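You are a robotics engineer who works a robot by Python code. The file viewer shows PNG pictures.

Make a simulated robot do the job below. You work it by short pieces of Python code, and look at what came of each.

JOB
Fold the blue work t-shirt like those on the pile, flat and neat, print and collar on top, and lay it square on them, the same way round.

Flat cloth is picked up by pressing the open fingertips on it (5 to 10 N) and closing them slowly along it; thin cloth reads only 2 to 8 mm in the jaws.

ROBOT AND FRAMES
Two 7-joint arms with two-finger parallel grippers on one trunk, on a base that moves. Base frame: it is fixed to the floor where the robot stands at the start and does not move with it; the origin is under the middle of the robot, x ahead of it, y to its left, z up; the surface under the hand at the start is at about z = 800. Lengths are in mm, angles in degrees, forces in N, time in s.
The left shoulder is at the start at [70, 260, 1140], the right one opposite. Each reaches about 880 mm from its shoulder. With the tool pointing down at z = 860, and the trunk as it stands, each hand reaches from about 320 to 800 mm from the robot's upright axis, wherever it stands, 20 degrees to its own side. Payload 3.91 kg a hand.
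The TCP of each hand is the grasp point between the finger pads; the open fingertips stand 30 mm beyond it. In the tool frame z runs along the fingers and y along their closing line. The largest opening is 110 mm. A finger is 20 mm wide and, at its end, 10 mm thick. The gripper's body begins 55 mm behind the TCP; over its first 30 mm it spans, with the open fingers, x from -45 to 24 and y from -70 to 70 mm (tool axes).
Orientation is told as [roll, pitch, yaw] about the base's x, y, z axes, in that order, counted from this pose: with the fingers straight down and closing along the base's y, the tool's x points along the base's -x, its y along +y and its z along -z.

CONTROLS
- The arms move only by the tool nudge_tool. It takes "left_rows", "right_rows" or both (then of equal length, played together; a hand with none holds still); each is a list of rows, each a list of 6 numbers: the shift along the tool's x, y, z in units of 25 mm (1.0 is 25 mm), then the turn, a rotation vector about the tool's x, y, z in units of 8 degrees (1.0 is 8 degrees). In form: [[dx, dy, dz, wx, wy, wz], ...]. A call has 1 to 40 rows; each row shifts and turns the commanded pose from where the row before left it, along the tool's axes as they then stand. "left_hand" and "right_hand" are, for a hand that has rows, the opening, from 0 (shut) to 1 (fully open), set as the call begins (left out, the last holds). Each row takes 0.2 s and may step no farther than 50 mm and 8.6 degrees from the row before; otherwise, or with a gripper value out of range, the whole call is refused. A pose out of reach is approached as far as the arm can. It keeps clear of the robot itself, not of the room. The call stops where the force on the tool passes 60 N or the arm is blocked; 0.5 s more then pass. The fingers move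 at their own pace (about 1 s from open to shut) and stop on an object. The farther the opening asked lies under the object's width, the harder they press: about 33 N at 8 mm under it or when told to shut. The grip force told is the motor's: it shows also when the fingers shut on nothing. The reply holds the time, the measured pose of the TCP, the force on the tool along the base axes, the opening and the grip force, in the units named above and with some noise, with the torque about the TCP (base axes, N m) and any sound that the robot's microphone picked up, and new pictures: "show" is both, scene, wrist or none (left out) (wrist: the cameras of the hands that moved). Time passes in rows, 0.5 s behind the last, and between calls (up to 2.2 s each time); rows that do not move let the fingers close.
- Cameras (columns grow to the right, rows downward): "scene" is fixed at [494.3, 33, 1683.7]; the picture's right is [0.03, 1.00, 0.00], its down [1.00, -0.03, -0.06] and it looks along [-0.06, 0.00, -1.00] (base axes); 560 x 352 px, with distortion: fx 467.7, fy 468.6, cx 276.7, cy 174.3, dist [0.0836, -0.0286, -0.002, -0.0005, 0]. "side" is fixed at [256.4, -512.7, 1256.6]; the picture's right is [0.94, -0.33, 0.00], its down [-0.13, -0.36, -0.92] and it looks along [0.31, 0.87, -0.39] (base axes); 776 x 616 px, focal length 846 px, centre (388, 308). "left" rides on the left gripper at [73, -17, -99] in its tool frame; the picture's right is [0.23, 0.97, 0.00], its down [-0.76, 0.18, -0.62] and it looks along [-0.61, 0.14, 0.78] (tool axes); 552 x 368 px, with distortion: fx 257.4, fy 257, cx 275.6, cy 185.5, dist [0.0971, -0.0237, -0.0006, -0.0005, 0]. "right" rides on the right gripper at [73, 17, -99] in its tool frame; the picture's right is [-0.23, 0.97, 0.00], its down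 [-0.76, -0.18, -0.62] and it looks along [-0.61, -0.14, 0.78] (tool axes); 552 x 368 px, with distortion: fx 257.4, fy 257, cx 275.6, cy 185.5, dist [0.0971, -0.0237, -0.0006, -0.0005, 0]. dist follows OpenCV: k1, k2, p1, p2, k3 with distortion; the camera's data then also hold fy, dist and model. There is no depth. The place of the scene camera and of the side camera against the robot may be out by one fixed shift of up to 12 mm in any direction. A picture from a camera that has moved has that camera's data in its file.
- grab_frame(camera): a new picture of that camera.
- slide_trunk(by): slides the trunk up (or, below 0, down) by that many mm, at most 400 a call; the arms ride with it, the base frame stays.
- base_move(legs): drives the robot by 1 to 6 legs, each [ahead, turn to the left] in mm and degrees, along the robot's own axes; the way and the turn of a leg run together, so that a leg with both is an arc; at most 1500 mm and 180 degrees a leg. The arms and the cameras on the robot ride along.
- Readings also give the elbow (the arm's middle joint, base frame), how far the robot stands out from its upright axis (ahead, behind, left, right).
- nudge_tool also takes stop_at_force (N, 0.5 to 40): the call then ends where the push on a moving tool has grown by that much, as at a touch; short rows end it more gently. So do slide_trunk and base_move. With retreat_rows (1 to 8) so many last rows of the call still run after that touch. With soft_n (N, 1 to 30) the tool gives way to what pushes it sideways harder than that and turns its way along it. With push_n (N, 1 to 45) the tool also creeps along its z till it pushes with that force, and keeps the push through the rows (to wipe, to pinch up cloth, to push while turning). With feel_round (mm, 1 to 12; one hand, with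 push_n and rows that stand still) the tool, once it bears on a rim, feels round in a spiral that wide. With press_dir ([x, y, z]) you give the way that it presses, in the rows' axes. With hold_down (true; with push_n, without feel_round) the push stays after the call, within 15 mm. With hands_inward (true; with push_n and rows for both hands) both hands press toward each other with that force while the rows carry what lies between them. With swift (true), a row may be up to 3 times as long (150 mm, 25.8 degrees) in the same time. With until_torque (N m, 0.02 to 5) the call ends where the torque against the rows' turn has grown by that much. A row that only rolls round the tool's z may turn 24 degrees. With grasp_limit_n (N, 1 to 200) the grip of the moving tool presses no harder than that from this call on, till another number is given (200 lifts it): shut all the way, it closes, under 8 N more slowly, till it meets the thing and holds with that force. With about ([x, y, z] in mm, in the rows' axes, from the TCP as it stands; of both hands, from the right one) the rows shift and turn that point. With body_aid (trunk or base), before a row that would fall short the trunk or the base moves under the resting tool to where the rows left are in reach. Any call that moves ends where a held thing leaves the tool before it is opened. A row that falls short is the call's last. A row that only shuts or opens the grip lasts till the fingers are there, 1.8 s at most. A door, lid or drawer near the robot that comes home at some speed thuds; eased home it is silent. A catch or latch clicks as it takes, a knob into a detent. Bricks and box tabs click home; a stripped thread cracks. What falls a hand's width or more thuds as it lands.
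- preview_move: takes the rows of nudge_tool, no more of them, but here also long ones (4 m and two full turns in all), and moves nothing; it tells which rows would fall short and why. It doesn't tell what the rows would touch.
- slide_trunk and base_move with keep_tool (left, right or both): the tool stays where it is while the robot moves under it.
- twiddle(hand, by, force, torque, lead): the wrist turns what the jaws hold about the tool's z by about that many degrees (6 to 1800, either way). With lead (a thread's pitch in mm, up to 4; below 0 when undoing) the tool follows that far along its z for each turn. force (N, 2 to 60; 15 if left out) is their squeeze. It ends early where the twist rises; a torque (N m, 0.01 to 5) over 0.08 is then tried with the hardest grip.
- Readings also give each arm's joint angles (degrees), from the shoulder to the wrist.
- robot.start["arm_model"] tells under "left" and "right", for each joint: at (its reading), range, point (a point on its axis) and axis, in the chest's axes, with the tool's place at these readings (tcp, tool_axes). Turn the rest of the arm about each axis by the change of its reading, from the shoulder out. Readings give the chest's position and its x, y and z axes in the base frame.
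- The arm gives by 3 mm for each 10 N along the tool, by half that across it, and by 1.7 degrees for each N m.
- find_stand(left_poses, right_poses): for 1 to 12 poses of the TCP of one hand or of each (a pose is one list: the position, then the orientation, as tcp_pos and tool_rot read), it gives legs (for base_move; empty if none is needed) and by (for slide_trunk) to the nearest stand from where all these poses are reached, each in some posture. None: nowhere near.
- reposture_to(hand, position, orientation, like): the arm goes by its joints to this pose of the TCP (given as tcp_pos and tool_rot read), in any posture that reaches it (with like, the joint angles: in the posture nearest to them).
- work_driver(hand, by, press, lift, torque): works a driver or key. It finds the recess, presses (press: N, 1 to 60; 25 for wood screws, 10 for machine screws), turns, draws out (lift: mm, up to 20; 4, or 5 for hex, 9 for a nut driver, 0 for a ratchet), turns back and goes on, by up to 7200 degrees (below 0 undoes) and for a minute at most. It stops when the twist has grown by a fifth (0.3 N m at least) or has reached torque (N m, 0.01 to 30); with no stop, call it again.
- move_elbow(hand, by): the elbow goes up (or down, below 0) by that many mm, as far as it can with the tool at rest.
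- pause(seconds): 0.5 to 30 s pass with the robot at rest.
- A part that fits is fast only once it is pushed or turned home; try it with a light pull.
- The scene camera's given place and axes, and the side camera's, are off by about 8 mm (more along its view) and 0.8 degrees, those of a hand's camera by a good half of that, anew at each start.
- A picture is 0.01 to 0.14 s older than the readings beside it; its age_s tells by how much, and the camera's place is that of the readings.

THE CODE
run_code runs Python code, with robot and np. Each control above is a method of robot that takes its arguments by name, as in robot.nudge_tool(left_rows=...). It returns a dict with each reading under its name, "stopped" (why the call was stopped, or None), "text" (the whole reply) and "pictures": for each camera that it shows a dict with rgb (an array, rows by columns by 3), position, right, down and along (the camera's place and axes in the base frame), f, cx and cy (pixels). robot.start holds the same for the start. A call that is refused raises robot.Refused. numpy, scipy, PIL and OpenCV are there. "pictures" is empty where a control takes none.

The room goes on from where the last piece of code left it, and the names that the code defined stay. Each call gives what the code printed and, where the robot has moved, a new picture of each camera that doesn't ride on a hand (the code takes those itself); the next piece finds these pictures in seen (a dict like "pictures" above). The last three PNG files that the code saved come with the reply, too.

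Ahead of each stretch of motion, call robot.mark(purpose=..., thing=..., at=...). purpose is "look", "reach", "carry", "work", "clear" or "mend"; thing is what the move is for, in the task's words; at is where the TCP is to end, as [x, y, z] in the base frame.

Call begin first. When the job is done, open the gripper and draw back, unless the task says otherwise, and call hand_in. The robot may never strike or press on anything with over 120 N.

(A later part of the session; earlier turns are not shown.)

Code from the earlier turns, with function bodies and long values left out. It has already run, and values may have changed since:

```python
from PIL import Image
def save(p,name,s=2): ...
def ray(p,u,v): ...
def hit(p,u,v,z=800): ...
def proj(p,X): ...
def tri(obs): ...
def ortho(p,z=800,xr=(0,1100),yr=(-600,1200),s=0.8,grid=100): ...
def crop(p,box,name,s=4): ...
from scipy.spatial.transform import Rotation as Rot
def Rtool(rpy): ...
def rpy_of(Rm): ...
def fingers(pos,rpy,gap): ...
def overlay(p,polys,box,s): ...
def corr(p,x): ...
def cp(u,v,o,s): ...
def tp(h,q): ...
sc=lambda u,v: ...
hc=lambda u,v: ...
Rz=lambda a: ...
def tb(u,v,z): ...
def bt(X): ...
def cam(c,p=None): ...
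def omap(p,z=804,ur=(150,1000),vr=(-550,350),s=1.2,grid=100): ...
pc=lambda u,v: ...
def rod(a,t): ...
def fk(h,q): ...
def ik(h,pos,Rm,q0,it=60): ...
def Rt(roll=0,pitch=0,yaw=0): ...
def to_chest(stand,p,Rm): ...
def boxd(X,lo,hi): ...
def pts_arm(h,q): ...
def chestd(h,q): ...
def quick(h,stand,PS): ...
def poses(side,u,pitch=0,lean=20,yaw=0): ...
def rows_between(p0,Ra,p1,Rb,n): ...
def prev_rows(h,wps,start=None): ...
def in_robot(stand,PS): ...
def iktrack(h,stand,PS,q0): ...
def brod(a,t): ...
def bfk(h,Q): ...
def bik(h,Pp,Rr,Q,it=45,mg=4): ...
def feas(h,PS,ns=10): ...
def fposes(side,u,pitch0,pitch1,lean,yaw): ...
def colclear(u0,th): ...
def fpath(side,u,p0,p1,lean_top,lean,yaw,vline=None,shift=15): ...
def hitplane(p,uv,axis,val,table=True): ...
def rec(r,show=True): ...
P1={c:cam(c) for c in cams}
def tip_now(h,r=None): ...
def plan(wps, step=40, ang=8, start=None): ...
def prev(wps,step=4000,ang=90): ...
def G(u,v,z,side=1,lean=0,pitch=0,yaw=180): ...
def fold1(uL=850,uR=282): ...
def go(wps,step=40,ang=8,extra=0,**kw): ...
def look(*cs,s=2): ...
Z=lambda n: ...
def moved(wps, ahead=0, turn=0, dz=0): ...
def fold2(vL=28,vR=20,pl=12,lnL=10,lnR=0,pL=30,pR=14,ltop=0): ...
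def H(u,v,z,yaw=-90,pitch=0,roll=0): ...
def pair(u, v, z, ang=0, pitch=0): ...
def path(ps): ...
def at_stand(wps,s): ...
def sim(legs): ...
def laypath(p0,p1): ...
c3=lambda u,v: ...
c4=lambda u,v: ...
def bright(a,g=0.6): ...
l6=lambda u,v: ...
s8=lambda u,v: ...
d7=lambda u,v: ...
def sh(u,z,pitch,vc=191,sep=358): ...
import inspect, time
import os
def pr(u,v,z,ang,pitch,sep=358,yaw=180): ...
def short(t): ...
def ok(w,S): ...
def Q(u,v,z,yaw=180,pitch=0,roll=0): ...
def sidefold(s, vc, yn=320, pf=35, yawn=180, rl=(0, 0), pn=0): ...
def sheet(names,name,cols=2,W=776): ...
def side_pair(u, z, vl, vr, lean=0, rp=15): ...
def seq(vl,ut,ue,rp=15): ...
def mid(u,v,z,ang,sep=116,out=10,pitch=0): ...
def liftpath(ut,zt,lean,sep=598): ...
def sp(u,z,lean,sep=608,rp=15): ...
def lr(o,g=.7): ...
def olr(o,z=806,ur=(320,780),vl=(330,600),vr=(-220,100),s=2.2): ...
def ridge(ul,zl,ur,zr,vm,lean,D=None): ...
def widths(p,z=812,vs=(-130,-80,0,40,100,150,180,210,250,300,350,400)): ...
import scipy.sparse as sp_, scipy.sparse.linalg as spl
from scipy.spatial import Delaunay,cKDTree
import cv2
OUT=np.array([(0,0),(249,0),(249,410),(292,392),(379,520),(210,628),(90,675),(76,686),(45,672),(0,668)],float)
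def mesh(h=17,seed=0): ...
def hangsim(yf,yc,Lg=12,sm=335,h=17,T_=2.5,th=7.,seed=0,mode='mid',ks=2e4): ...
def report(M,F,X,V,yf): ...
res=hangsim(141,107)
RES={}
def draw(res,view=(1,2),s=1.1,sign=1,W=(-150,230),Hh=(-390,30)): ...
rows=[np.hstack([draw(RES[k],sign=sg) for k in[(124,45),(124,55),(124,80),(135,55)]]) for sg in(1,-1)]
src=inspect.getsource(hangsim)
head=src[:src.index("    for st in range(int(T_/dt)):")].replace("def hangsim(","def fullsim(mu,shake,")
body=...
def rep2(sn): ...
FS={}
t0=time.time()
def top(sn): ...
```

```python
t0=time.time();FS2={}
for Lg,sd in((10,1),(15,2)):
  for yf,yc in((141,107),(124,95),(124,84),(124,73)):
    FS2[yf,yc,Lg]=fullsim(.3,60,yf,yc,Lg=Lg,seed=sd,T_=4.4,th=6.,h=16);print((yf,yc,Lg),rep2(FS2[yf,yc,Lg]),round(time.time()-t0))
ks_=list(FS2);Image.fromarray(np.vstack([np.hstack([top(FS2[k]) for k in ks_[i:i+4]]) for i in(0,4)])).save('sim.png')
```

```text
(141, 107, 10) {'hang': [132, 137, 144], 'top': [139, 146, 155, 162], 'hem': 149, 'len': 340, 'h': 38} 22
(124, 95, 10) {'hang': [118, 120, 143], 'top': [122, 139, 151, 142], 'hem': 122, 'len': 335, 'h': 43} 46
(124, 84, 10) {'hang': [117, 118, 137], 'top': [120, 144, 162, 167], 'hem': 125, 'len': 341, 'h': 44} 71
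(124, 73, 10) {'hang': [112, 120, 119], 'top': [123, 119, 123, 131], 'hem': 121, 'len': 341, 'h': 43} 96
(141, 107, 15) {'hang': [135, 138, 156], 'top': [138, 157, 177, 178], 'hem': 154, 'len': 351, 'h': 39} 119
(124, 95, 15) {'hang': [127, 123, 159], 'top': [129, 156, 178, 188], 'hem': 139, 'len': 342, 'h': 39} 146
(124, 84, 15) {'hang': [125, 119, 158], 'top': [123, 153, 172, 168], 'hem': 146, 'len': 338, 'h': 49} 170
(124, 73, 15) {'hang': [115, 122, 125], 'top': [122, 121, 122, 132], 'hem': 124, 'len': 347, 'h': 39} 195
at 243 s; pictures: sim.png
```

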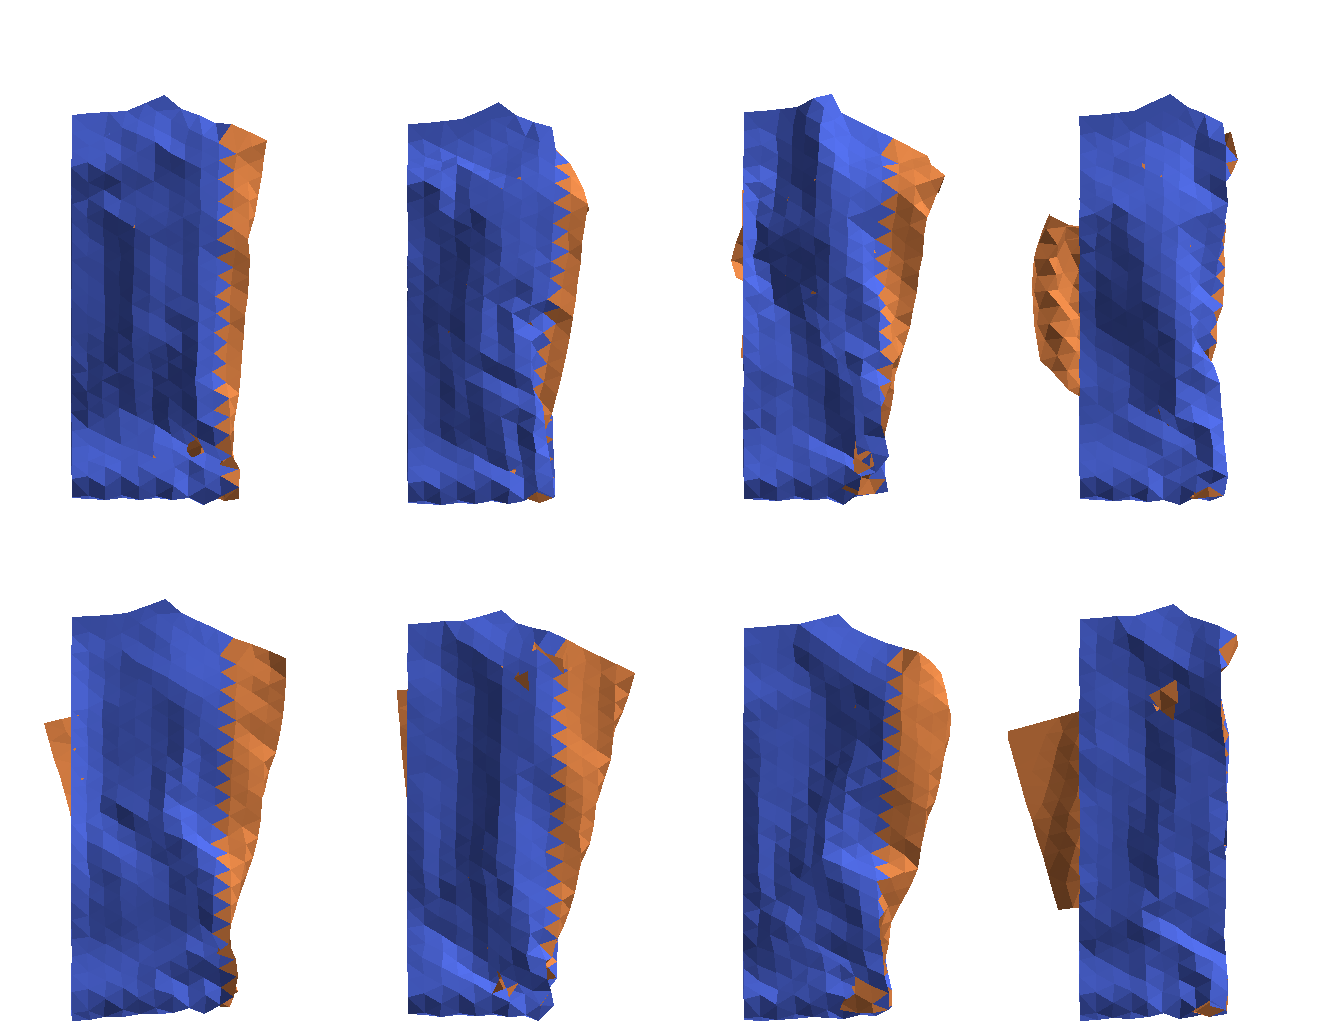

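```python
t0=time.time();FS3={}
for Lg,sd in((10,3),(13,4),(16,5)):
  for yf,yc in((124,70),(124,63),(124,55)):
    FS3[yf,yc,Lg]=fullsim(.3,60,yf,yc,Lg=Lg,seed=sd,T_=4.4,th=6.,h=16.5);print((yf,yc,Lg),rep2(FS3[yf,yc,Lg]),round(time.time()-t0))
ks_=list(FS3);Image.fromarray(np.vstack([np.hstack([top(FS3[k]) for k in ks_[i:i+3]]) for i in(0,3,6)])).save('sim.png')
```

```text
(124, 70, 10) {'hang': [111, 120, 116], 'top': [119, 119, 123, 120], 'hem': 120, 'len': 349, 'h': 40} 23
(124, 63, 10) {'hang': [98, 115, 104], 'top': [116, 117, 121, 132], 'hem': 125, 'len': 345, 'h': 40} 45
(124, 55, 10) {'hang': [102, 117, 103], 'top': [120, 118, 117, 117], 'hem': 118, 'len': 345, 'h': 35} 65
(124, 70, 13) {'hang': [122, 117, 120], 'top': [120, 123, 124, 124], 'hem': 142, 'len': 350, 'h': 37} 84
(124, 63, 13) {'hang': [119, 117, 111], 'top': [120, 123, 125, 127], 'hem': 133, 'len': 346, 'h': 39} 102
(124, 55, 13) {'hang': [100, 117, 113], 'top': [122, 124, 127, 128], 'hem': 129, 'len': 344, 'h': 27} 119
(124, 70, 16) {'hang': [108, 120, 126], 'top': [124, 128, 130, 134], 'hem': 128, 'len': 336, 'h': 34} 137
(124, 63, 16) {'hang': [108, 115, 135], 'top': [121, 138, 145, 149], 'hem': 129, 'len': 343, 'h': 31} 154
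(124, 55, 16) {'hang': [105, 119, 118], 'top': [122, 127, 128, 127], 'hem': 129, 'len': 345, 'h': 29} 173
at 243 s; pictures: sim.png
```

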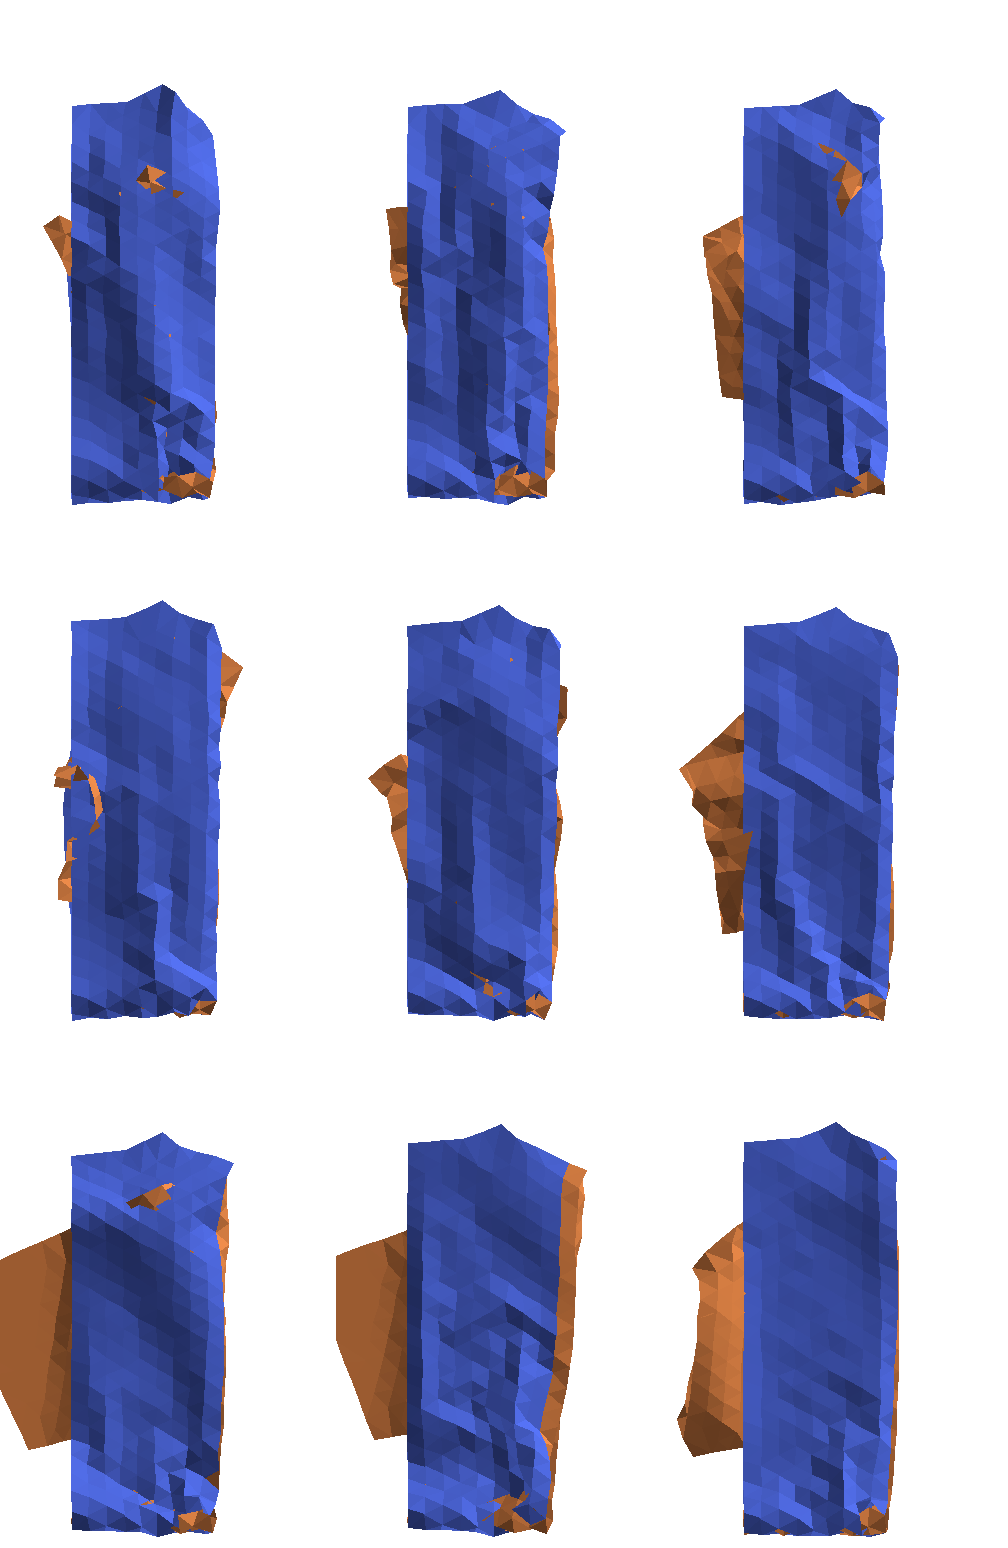

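```python
def mid(u,v,z,ang,sep=112,out=(10,10),pitch=0,rin=False):
    B=Rz(ang);c=np.array([u,v,z],float);d=B@np.array([0,sep/2,0])
    P_=Rot.from_euler('y',-pitch,degrees=True).as_matrix()
    return dict(left=(c+d,B@P_@Rt(-out[0],0,-90)),right=(c-d,B@P_@Rt(out[1],0,-90 if rin else 90)))
t0=time.time()
for rin,out in((False,(8,8)),(True,(14,14))):
  for S in[(57,207,-15,1260),(57,207,-28,1260),(0,207,-15,1260),(0,207,-28,1260),(-40,207,-20,1260),(-40,207,-32,1260)]:
    w=path([dict(left=H(640,480,890,-90),right=H(637,-125,890,90)),dict(left=H(640,330,930,-135),right=H(500,20,930,135 if rin else 45)),mid(522,184,890,-90,130,out,0,rin),mid(522,184,807,-90,112,out,0,rin),mid(522,184,1215,-90,116,out,0,rin)])
    print(rin,S,ok(w,S))
print(time.time()-t0)
```

```text
False (57, 207, -15, 1260) r3, 4, 5(joint 5, 7 at its end (1,39.0)
False (57, 207, -28, 1260) r3, 4, 5(joint 2, 5 at its end (1,7.0)
False (0, 207, -15, 1260) r5(joint 5, 7 at its end (1,295.0)
False (0, 207, -28, 1260) r1, 2, 3, 4, 5(joint 3 at its end (1 is,141.0)
False (-40, 207, -20, 1260) r1, 2, 5(joint 3 at its end (1 is,156.0)
False (-40, 207, -32, 1260) r1, 2, 3, 4, 5(joint 3 at its end (1 is,256.0)
True (57, 207, -15, 1260) OK
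True (57, 207, -28, 1260) r5(joint 2, 5 at its end (1,318.0)
True (0, 207, -15, 1260) OK
True (0, 207, -28, 1260) r1, 2, 3, 4, 5(joint 3 at its end (1 is,141.0)
True (-40, 207, -20, 1260) l5(joint 3 at its end (1 is,13.0) r1, 2, 5(joint 3 at its end (1 is,156.0)
True (-40, 207, -32, 1260) r1, 2, 3, 4, 5(joint 3 at its end (1 is,256.0)
5.11360764503479
at 243 s; pictures: scene, side
```

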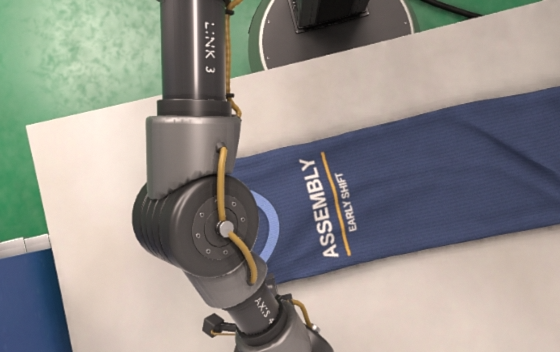

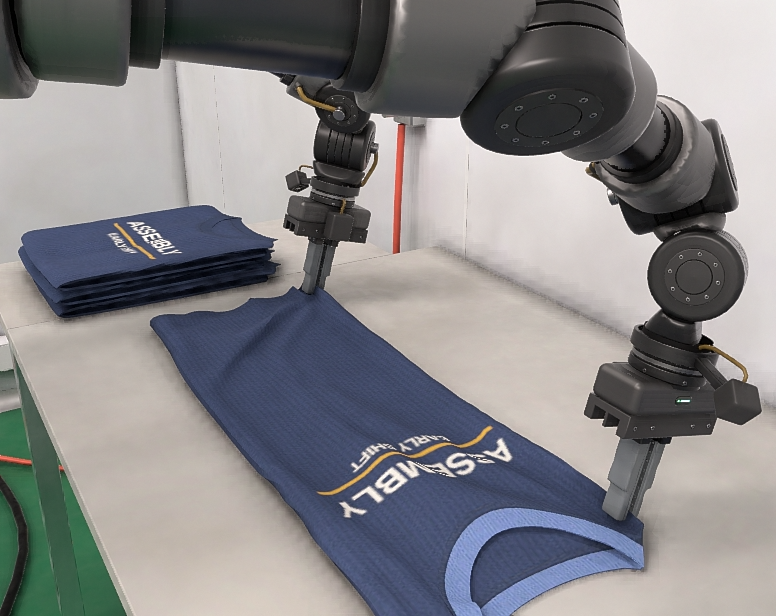

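```python
OUT_=(13,15)
def pl(u,z,pitch,v=732,ang=1.,sep=110): return mid(u,v,z,ang,sep,OUT_,pitch,True)
def rel(w,S0,S1):
    B=Rz(S1[2]-S0[2]);return {h:(B@(w[h][0]-[S0[0],S0[1],S0[3]])+[S1[0],S1[1],S1[3]],B@w[h][1]) for h in w}
for S0 in[(0,207,-15,1260),(0,213,-12,1260),(20,210,-15,1260)]:
  w=path([dict(left=H(640,330,930,-135),right=H(520,20,930,135)),mid(522,184,890,-90,125,OUT_,0,True),mid(522,184,807,-90,106,OUT_,0,True),mid(522,170,1000,-90,110,OUT_,0,True),mid(522,150,1240,-75,110,OUT_,0,True)])
  print(S0,ok(w,S0))
for th in(45,51,57):
  for cz in(1260,1320,1386):
    S=(69,309,th,cz);S0=(0,207,-15,1260)
    w=path([rel(dict(left=H(640,330,1000,-135),right=H(520,20,1000,135)),S0,S),rel(mid(522,150,1240,-75,110,OUT_,0,True),S0,S),pl(680,1245,20),pl(665,1190,20),pl(560,1075,20),pl(430,955,25),pl(365,903,30),pl(322,880,33)])
    print(S,ok(w,S))
```

```text
(0, 207, -15, 1260) OK
(0, 213, -12, 1260) OK
(20, 210, -15, 1260) OK
(69, 309, 45, 1260) l3, 4, 5(joint 3 at its end (1 is,176.0) r8(joint 2, 5 at its end (1,52.0)
(69, 309, 45, 1320) l3, 4, 5(joint 3 at its end (1 is,141.0) r8(joint 2, 5 at its end (1,49.0)
(69, 309, 45, 1386) l3, 4, 5(joint 3 at its end (1 is,118.0) r8(joint 2, 5 at its end (1,32.0)
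(69, 309, 51, 1260) l3, 4, 5(joint 3 at its end (1 is,211.0) r8(joint 2, 5 at its end (1,32.0)
(69, 309, 51, 1320) l3, 4, 5(joint 3 at its end (1 is,185.0) r8(joint 2, 5 at its end (1,32.0)
(69, 309, 51, 1386) l3, 4, 5(joint 3 at its end (1 is,165.0) r8(joint 2, 5 at its end (1,17.0)
(69, 309, 57, 1260) l3, 4, 5(joint 3 at its end (1 is,243.0) r8(joint 2, 5 at its end (1,14.0)
(69, 309, 57, 1320) l3, 4, 5(joint 3 at its end (1 is,220.0) r8(joint 2, 5 at its end (1,13.0)
(69, 309, 57, 1386) l3, 4, 5(joint 3 at its end (1 is,208.0)
at 243 s; pictures: scene, side
```

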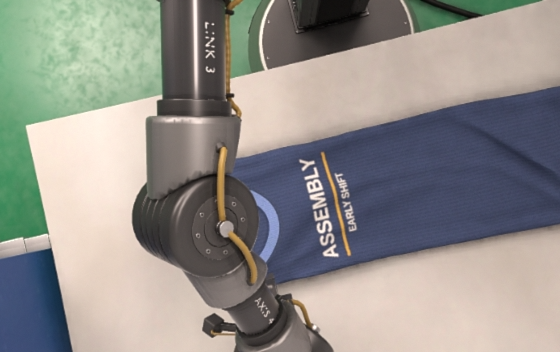

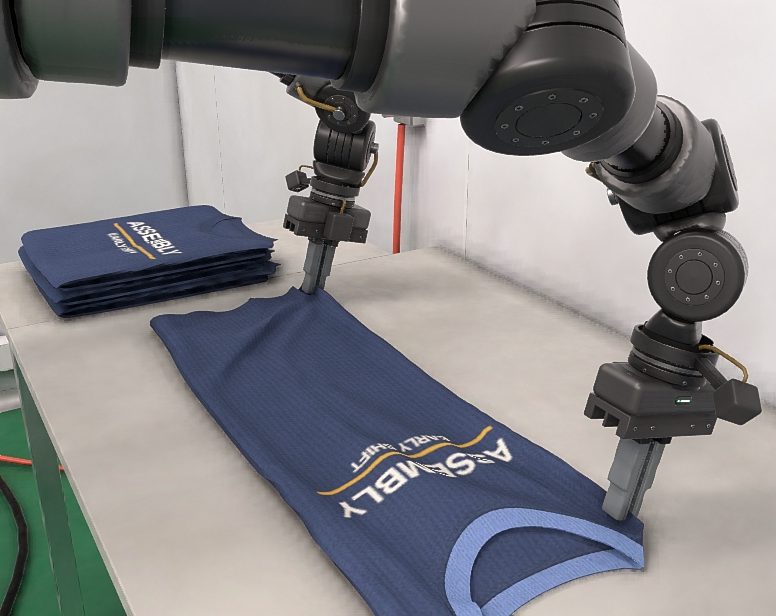

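```python
def pilepath(p0,pe,u0=680): return [pl(u0,1240,p0),pl(u0-15,1190,p0),pl(560,1078,p0*.8+pe*.2),pl(430,955,p0*.4+pe*.6),pl(365,903,p0*.15+pe*.85),pl(322,880,pe)]
for OUT_ in((13,15),(6,21)):
 for S in[(69,309,45,1386),(69,309,38,1386),(90,290,45,1386),(69,309,45,1320)]:
  for p0,pe in((45,25),(55,18)):
    S0=(0,207,-15,1260)
    w=path([rel(dict(left=H(640,330,1000,-135),right=H(520,20,1000,135)),S0,S),rel(mid(522,150,1150,-75,110,OUT_,0,True),S0,S)]+pilepath(p0,pe))
    print(OUT_,S,p0,pe,ok(w,S))
```

```text
(13, 15) (69, 309, 45, 1386) 45 25 OK
(13, 15) (69, 309, 45, 1386) 55 18 OK
(13, 15) (69, 309, 38, 1386) 45 25 r7, 8(the arm would meet the r,4.0)
(13, 15) (69, 309, 38, 1386) 55 18 OK
(13, 15) (90, 290, 45, 1386) 45 25 r8(the arm would meet the r,33.0)
(13, 15) (90, 290, 45, 1386) 55 18 OK
(13, 15) (69, 309, 45, 1320) 45 25 OK
(13, 15) (69, 309, 45, 1320) 55 18 OK
(6, 21) (69, 309, 45, 1386) 45 25 OK
(6, 21) (69, 309, 45, 1386) 55 18 OK
(6, 21) (69, 309, 38, 1386) 45 25 r8(the arm would meet the r,19.0)
(6, 21) (69, 309, 38, 1386) 55 18 OK
(6, 21) (90, 290, 45, 1386) 45 25 r8(the arm would meet the r,12.0)
(6, 21) (90, 290, 45, 1386) 55 18 OK
(6, 21) (69, 309, 45, 1320) 45 25 OK
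(6, 21) (69, 309, 45, 1320) 55 18 OK
at 243 s; pictures: scene, side
```

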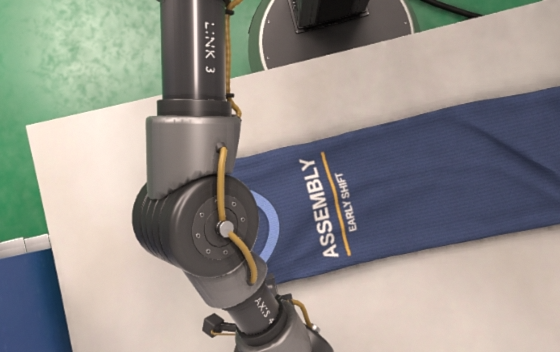

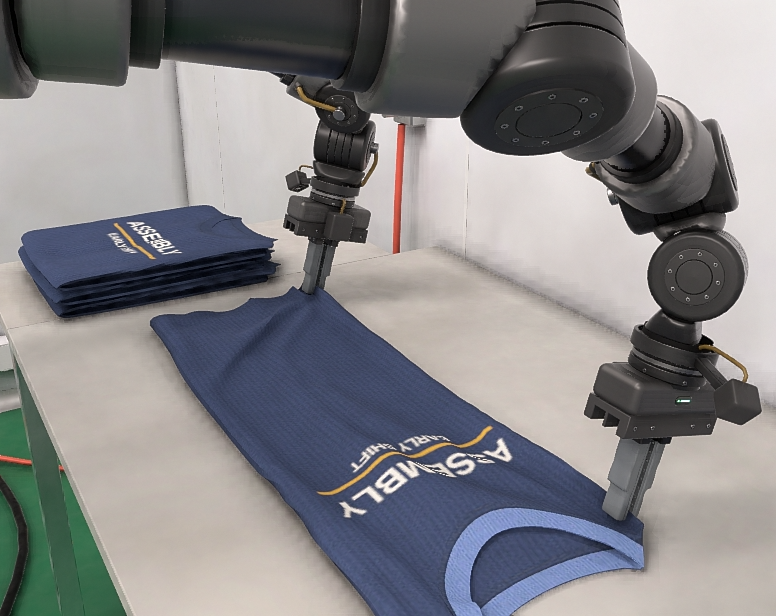

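```python
OUT_=(13,15)
robot.mark(purpose='clear',thing='blue work t-shirt (let go of the left fold)',at=[float(x) for x in tb(640,440,935)])
w=path([ridge(645,815,641,816,178,-15),ridge(648,816,644,816,178,-14),ridge(648,817,644,817,178,-14),ridge(655,872,651,872,178,-8),dict(left=H(650,470,905,-110),right=H(600,-60,905,115))])
r=go(w,step=[10,10,10,30,35],left_hand=0.36,right_hand=0.36)
if r:
    o=look('left','right');o['side']=cam('side');o['scene']=cam('scene');lr(o)
    for f in('left.png','right.png'):os.remove(f)
    print(widths(o['scene']))
    save(omap(o['scene'],812,(250,750),(-250,560),1.6,50),'map.png',1)
```

```text
t 246.1 stopped None
  left tip [648.9 470.8 905.1] z [ 0. -0. -1.] y [ 0.94 -0.34  0.01] F [0.5 0.  0.5] gap 40.2 0.0 q [100, 24, -124, 82, -62, 13, 38]
  right tip [602.6 -57.4 904.2] z [-0.  0. -1.] y [-0.91 -0.42 -0.  ] F [ 0.2 -0.1  0.9] gap 40.2 0.1 q [99, 32, -118, 95, -66, 5, 38]
  base [ 57. 207.] 0.5 chest z 1257.5
[(-130, 400, 551, 150), (-80, 401, 560, 159), (0, 402, 598, 196), (40, 402, 640, 238), (100, 401, 640, 238), (150, 401, 641, 240), (180, 401, 642, 240), (210, 402, 642, 241), (250, 400, 644, 244), (300, 400, 646, 246), (350, 402, 649, 246), (400, 407, 652, 245)]
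at 246 s; pictures: scene, side, lr.png, map.png
```

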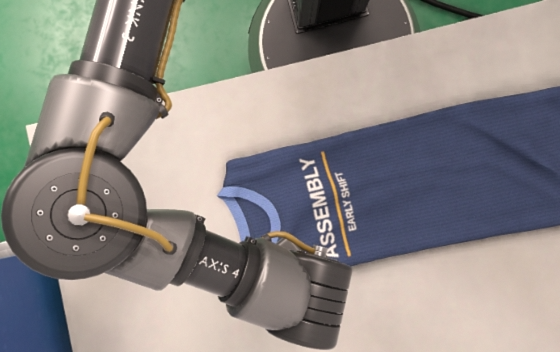

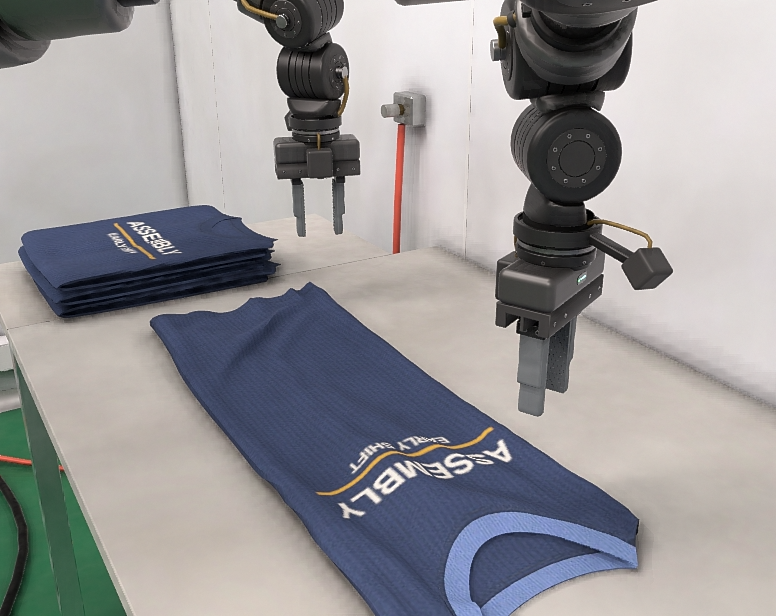

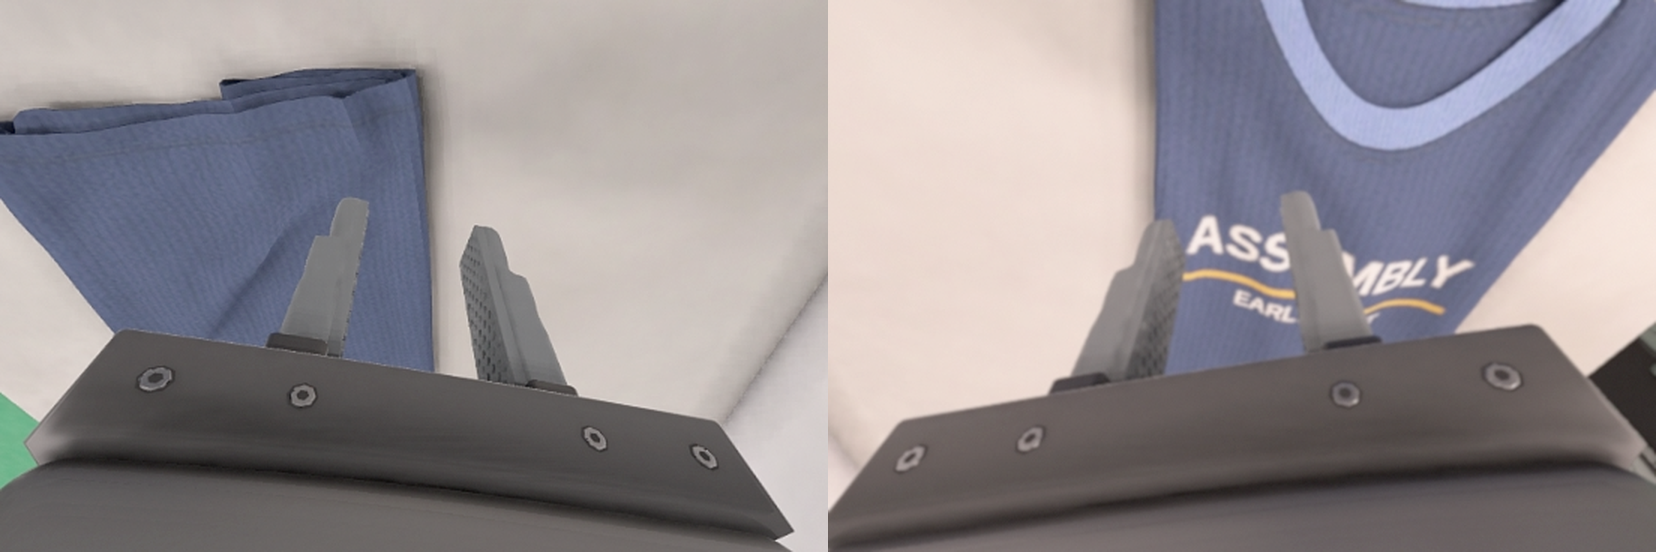

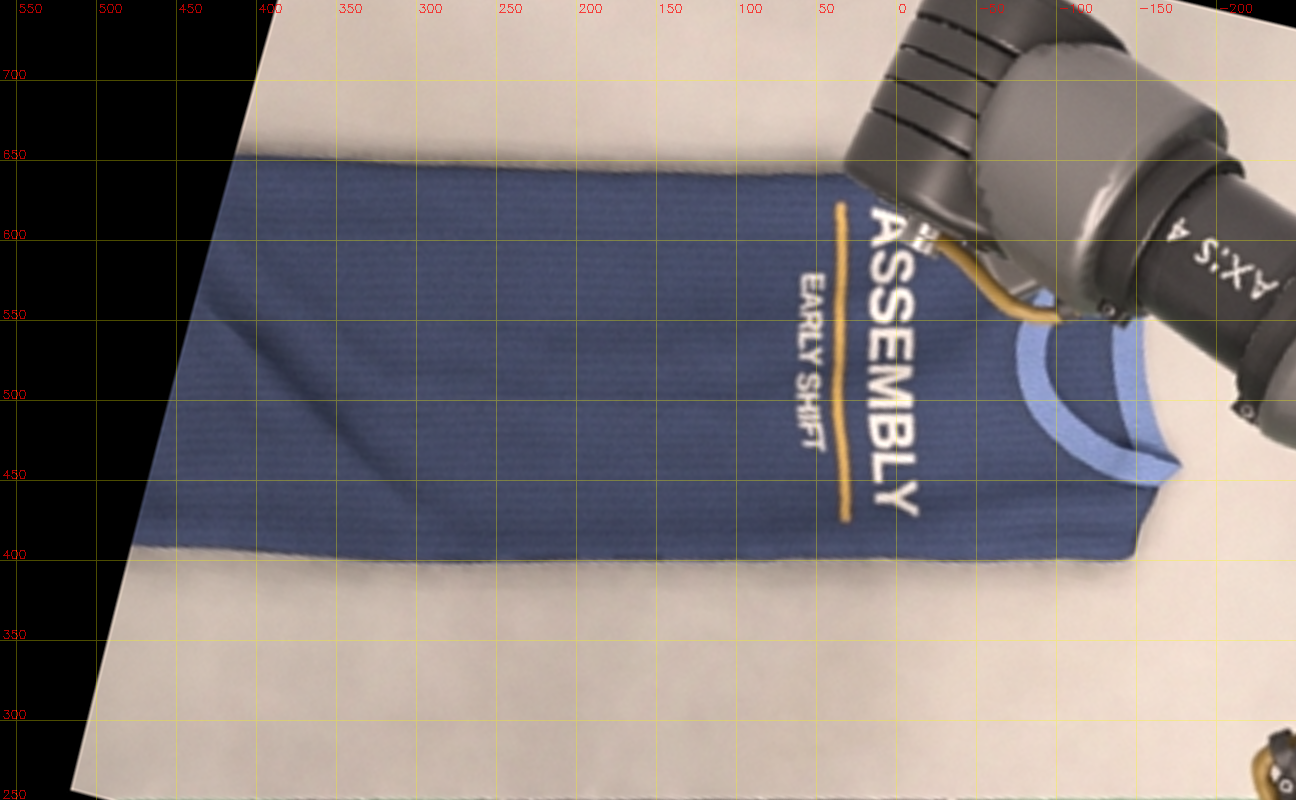

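```python
L_=o['left'];c15=lambda x,y:cp(x,y,(0,0),1.5)
print([hitplane(L_,c15(*uv),2,z).tolist() for uv,z in[((5,137),808),((100,133),810),((100,104),806),((250,102),812),((330,69),805),((415,70),810)]])
print([hitplane(o['side'],uv,2,z).tolist() for uv,z in[((151,320),812),((310,283),810),((637,568),808),((638,521),812)]])
D_=o['side']
for z in(858,864):print(z,[hitplane(D_,uv,2,z).tolist() for uv in[(23,236),(58,283),(208,205),(277,239),(241,218),(262,237)]])
crop(bright(D_['rgb'],.6),(0,180,300,330),'pc.png',5)
fl=[f for f in sorted(os.listdir('pics'),key=lambda f:int(f.split('_')[0]))]
save(bright(omap(P1['left'],860,(260,720),(560,920),2.2,50),.6),'p1.png',1)
```

```text
[[427.0, 494.0, 808.0], [479.0, 492.0, 810.0], [485.0, 505.0, 806.0], [565.0, 501.0, 812.0], [609.0, 511.0, 805.0], [653.0, 507.0, 810.0]]
[[420.0, 514.0, 812.0], [666.0, 534.0, 810.0], [605.0, -179.0, 808.0], [647.0, -139.0, 812.0]]
858 [[319.0, 843.0, 858.0], [323.0, 595.0, 858.0], [631.0, 865.0, 858.0], [653.0, 620.0, 858.0], [649.0, 758.0, 858.0], [637.0, 641.0, 858.0]]
864 [[316.0, 822.0, 864.0], [320.0, 577.0, 864.0], [623.0, 844.0, 864.0], [646.0, 602.0, 864.0], [642.0, 738.0, 864.0], [630.0, 623.0, 864.0]]
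at 246 s; pictures: pc.png, p1.png
```

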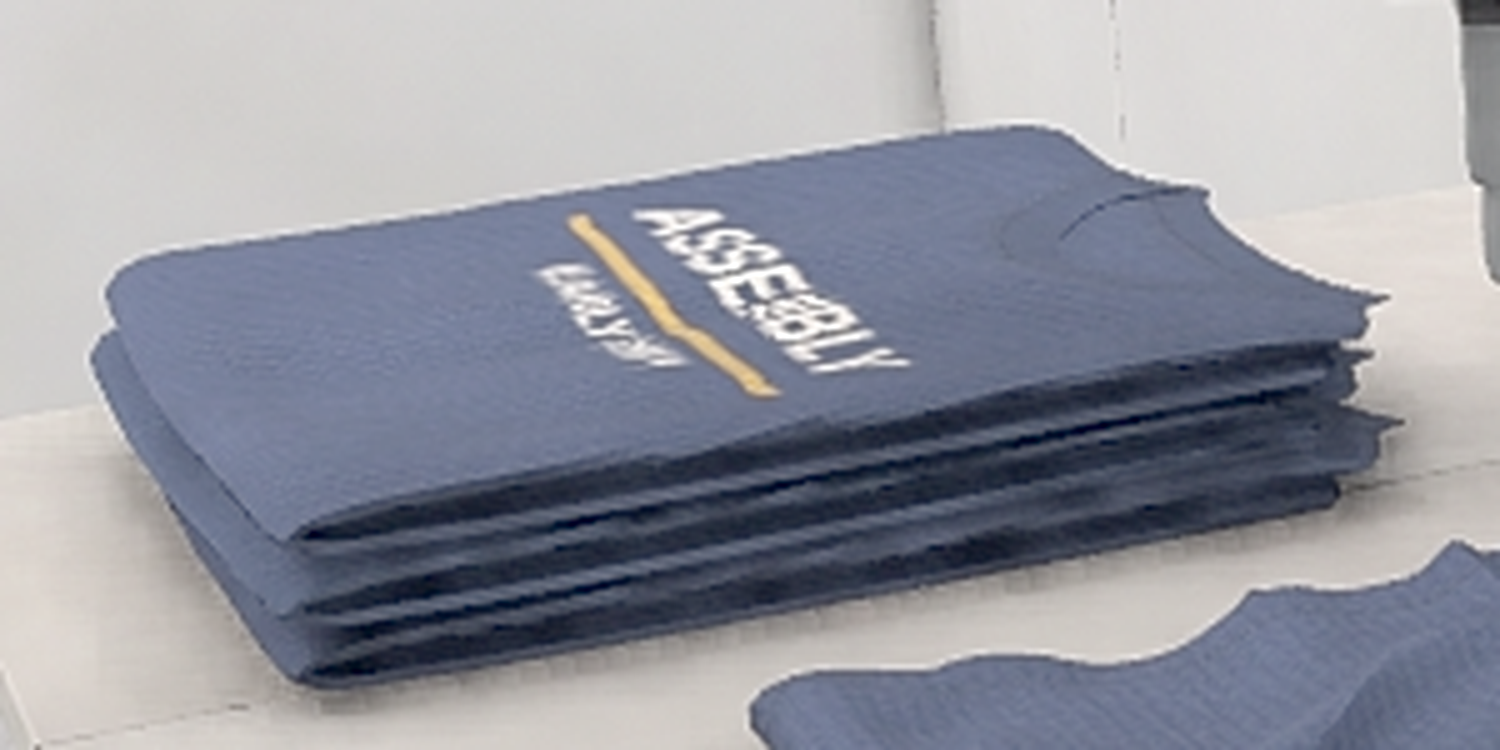

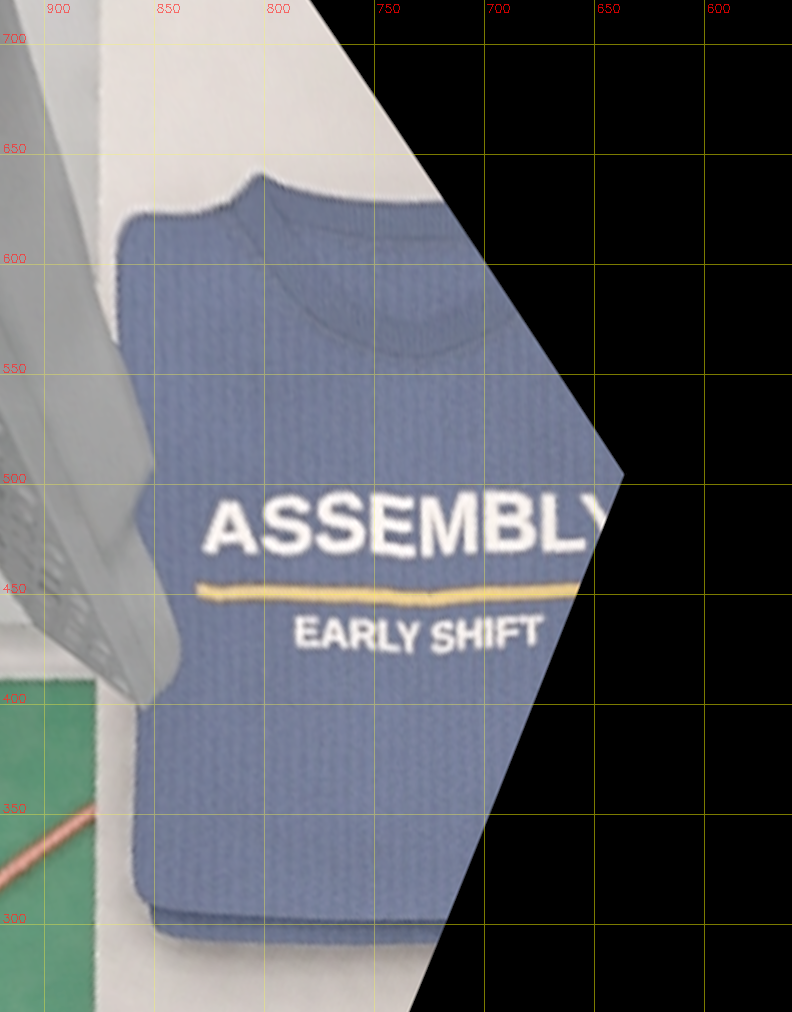

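```python
UC,VM=521.5,185.
robot.mark(purpose='reach',thing='blue work t-shirt (half-fold line)',at=[float(x) for x in tb(UC+60,VM,865)])
r=rec(robot.base_move(legs=[[-58,-15]]))
w=path([dict(left=H(625,250,915,-155),right=H(480,20,915,145)),mid(UC,VM,885,-90,125,OUT_,0,True),mid(UC,VM,842,-90,108,OUT_,0,True)])
r=go(w,step=[40,35,22],left_hand=0.51,right_hand=0.51)
o=look('left','right');o['side']=cam('side');o['scene']=cam('scene');lr(o)
for f in('left.png','right.png'):os.remove(f)
```

```text
t 248.1 stopped None
  left tip [642.7 313.  906.9] z [ 0. -0. -1.] y [ 0.82 -0.57  0.01] F [-1.  -0.4  0. ] gap 40.2 0.0 q [100, 24, -124, 82, -62, 12, 38]
  right tip [ 457.1 -185.3  905.5] z [-0.  0. -1.] y [-0.99 -0.17  0.  ] F [ 0.6 -0.8 -0.3] gap 40.2 0.1 q [99, 32, -119, 95, -65, 5, 38]
  base [  3. 210.] -14.6 chest z 1260.1
t 251.8 stopped None
  left tip [575.5 183.6 840.8] z [-0.23  0.   -0.97] y [-0. -1.  0.] F [ 0.3 -0.5  0. ] gap 55.9 0.1 q [91, 3, -129, 64, -57, 30, -11]
  right tip [469.6 184.  841.1] z [ 0.26 -0.   -0.97] y [-0. -1.  0.] F [-0.1  0.3  0.3] gap 56.0 0.0 q [88, -15, -117, 89, -63, -16, 0]
  base [  3. 210.] -14.6 chest z 1259.5
at 252 s; pictures: scene, side, lr.png
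```

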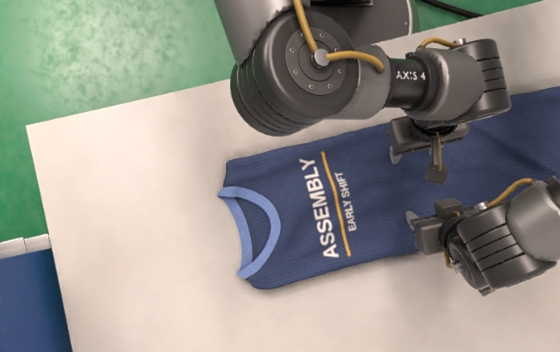

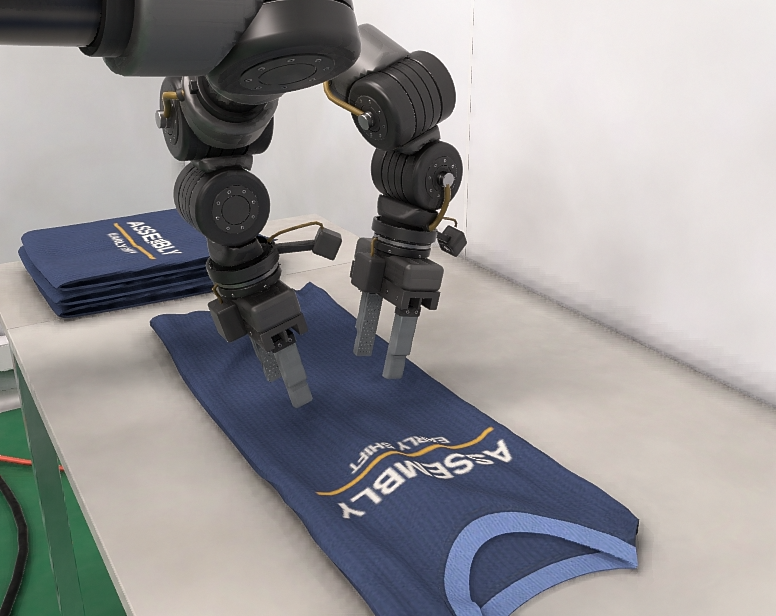

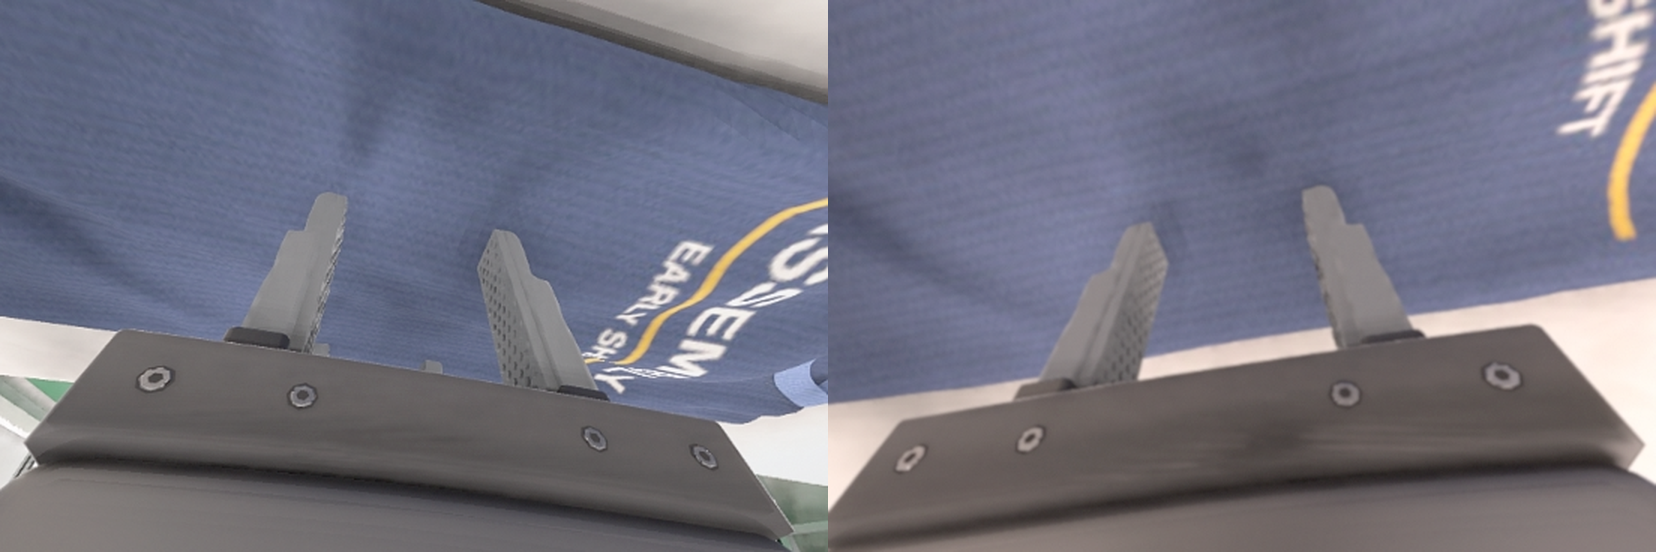

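```python
L_,R_=o['left'],o['right']
print('far edge',[hitplane(L_,c15(*uv),2,812).tolist() for uv in[(480,5),(650,52),(820,103)]])
print('near edge',[hitplane(R_,c15(x-828,y),2,812).tolist() for x,y in[(840,402),(1200,352),(1640,282)]])
print('bar',hitplane(R_,c15(1628-828,238),2,812),hitplane(L_,c15(825,203),2,815))
for h in('left','right'):print(h,(proj(o['scene'],tb(*tip_now(h)[0]))*1).round())
save(omap(o['scene'],841,(380,680),(-220,320),2.4,50),'map.png',1)
```

```text
far edge [[644.0, 182.0, 812.0], [644.0, 127.0, 812.0], [641.0, 65.0, 812.0]]
near edge [[405.0, 421.0, 812.0], [398.0, 217.0, 812.0], [400.0, 20.0, 812.0]]
bar [421.  27. 812.] [611.  28. 815.]
left [427. 212.]
right [412. 154.]
at 252 s; pictures: map.png
```

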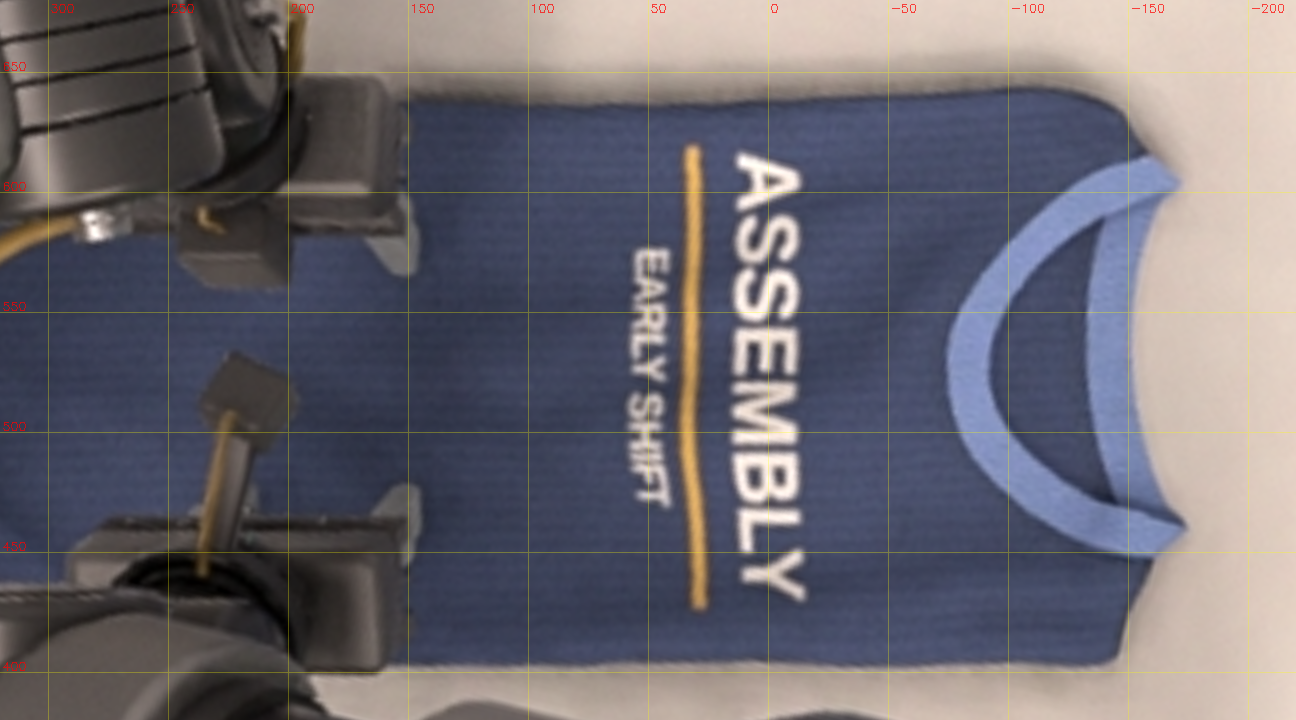

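```python
VM=184.
r=go(path([mid(UC,VM,816,-90,107,OUT_,0,True)]),step=16)
r=go(path([mid(UC,VM,808,-90,109,OUT_,0,True)]),step=9,extra=3,push_n=7)
r=rec(robot.nudge_tool(left_rows=Z(8),right_rows=Z(8),left_hand=0,right_hand=0,push_n=7,grasp_limit_n=60))
o=look('left','right');o['side']=cam('side');o['scene']=cam('scene');lr(o)
for f in('left.png','right.png'):os.remove(f)
```

```text
t 252.8 stopped None
  left tip [575.2 184.2 817.9] z [-0.22 -0.   -0.98] y [ 0. -1.  0.] F [-0.2 -0.6  0.2] gap 55.9 0.1 q [88, 3, -127, 61, -59, 27, -13]
  right tip [468.5 183.5 816.7] z [ 0.26  0.   -0.97] y [ 0. -1.  0.] F [-0.7 -0.9  0.2] gap 56.0 0.0 q [84, -15, -118, 86, -63, -19, -4]
  base [  3. 210.] -14.6 chest z 1259.8
t 254.0 stopped None
  left tip [574.5 184.8 806.8] z [-0.22  0.   -0.97] y [-0. -1.  0.] F [-0.6  0.2  7.3] gap 55.9 0.1 q [86, 2, -128, 58, -58, 28, -15]
  right tip [466.4 183.  807. ] z [ 0.26  0.   -0.97] y [ 0. -1.  0.] F [ 1.2 -1.2  8.4] gap 56.0 0.1 q [83, -15, -118, 85, -62, -19, -5]
  base [  3. 210.] -14.6 chest z 1259.5
t 257.6 stopped None
  left tip [573.8 184.4 806. ] z [-0.22 -0.   -0.97] y [-0. -1.  0.] F [0.4 0.2 7. ] gap 7.2 24.0 q [86, 2, -128, 58, -58, 28, -15]
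  right tip [466.9 185.6 806.1] z [ 0.25  0.   -0.97] y [ 0. -1. -0.] F [-0.5  1.   5.9] gap 4.7 32.9 q [83, -15, -118, 85, -62, -19, -5]
  base [  3. 210.] -14.6 chest z 1259.6
at 258 s; pictures: scene, side, lr.png
```

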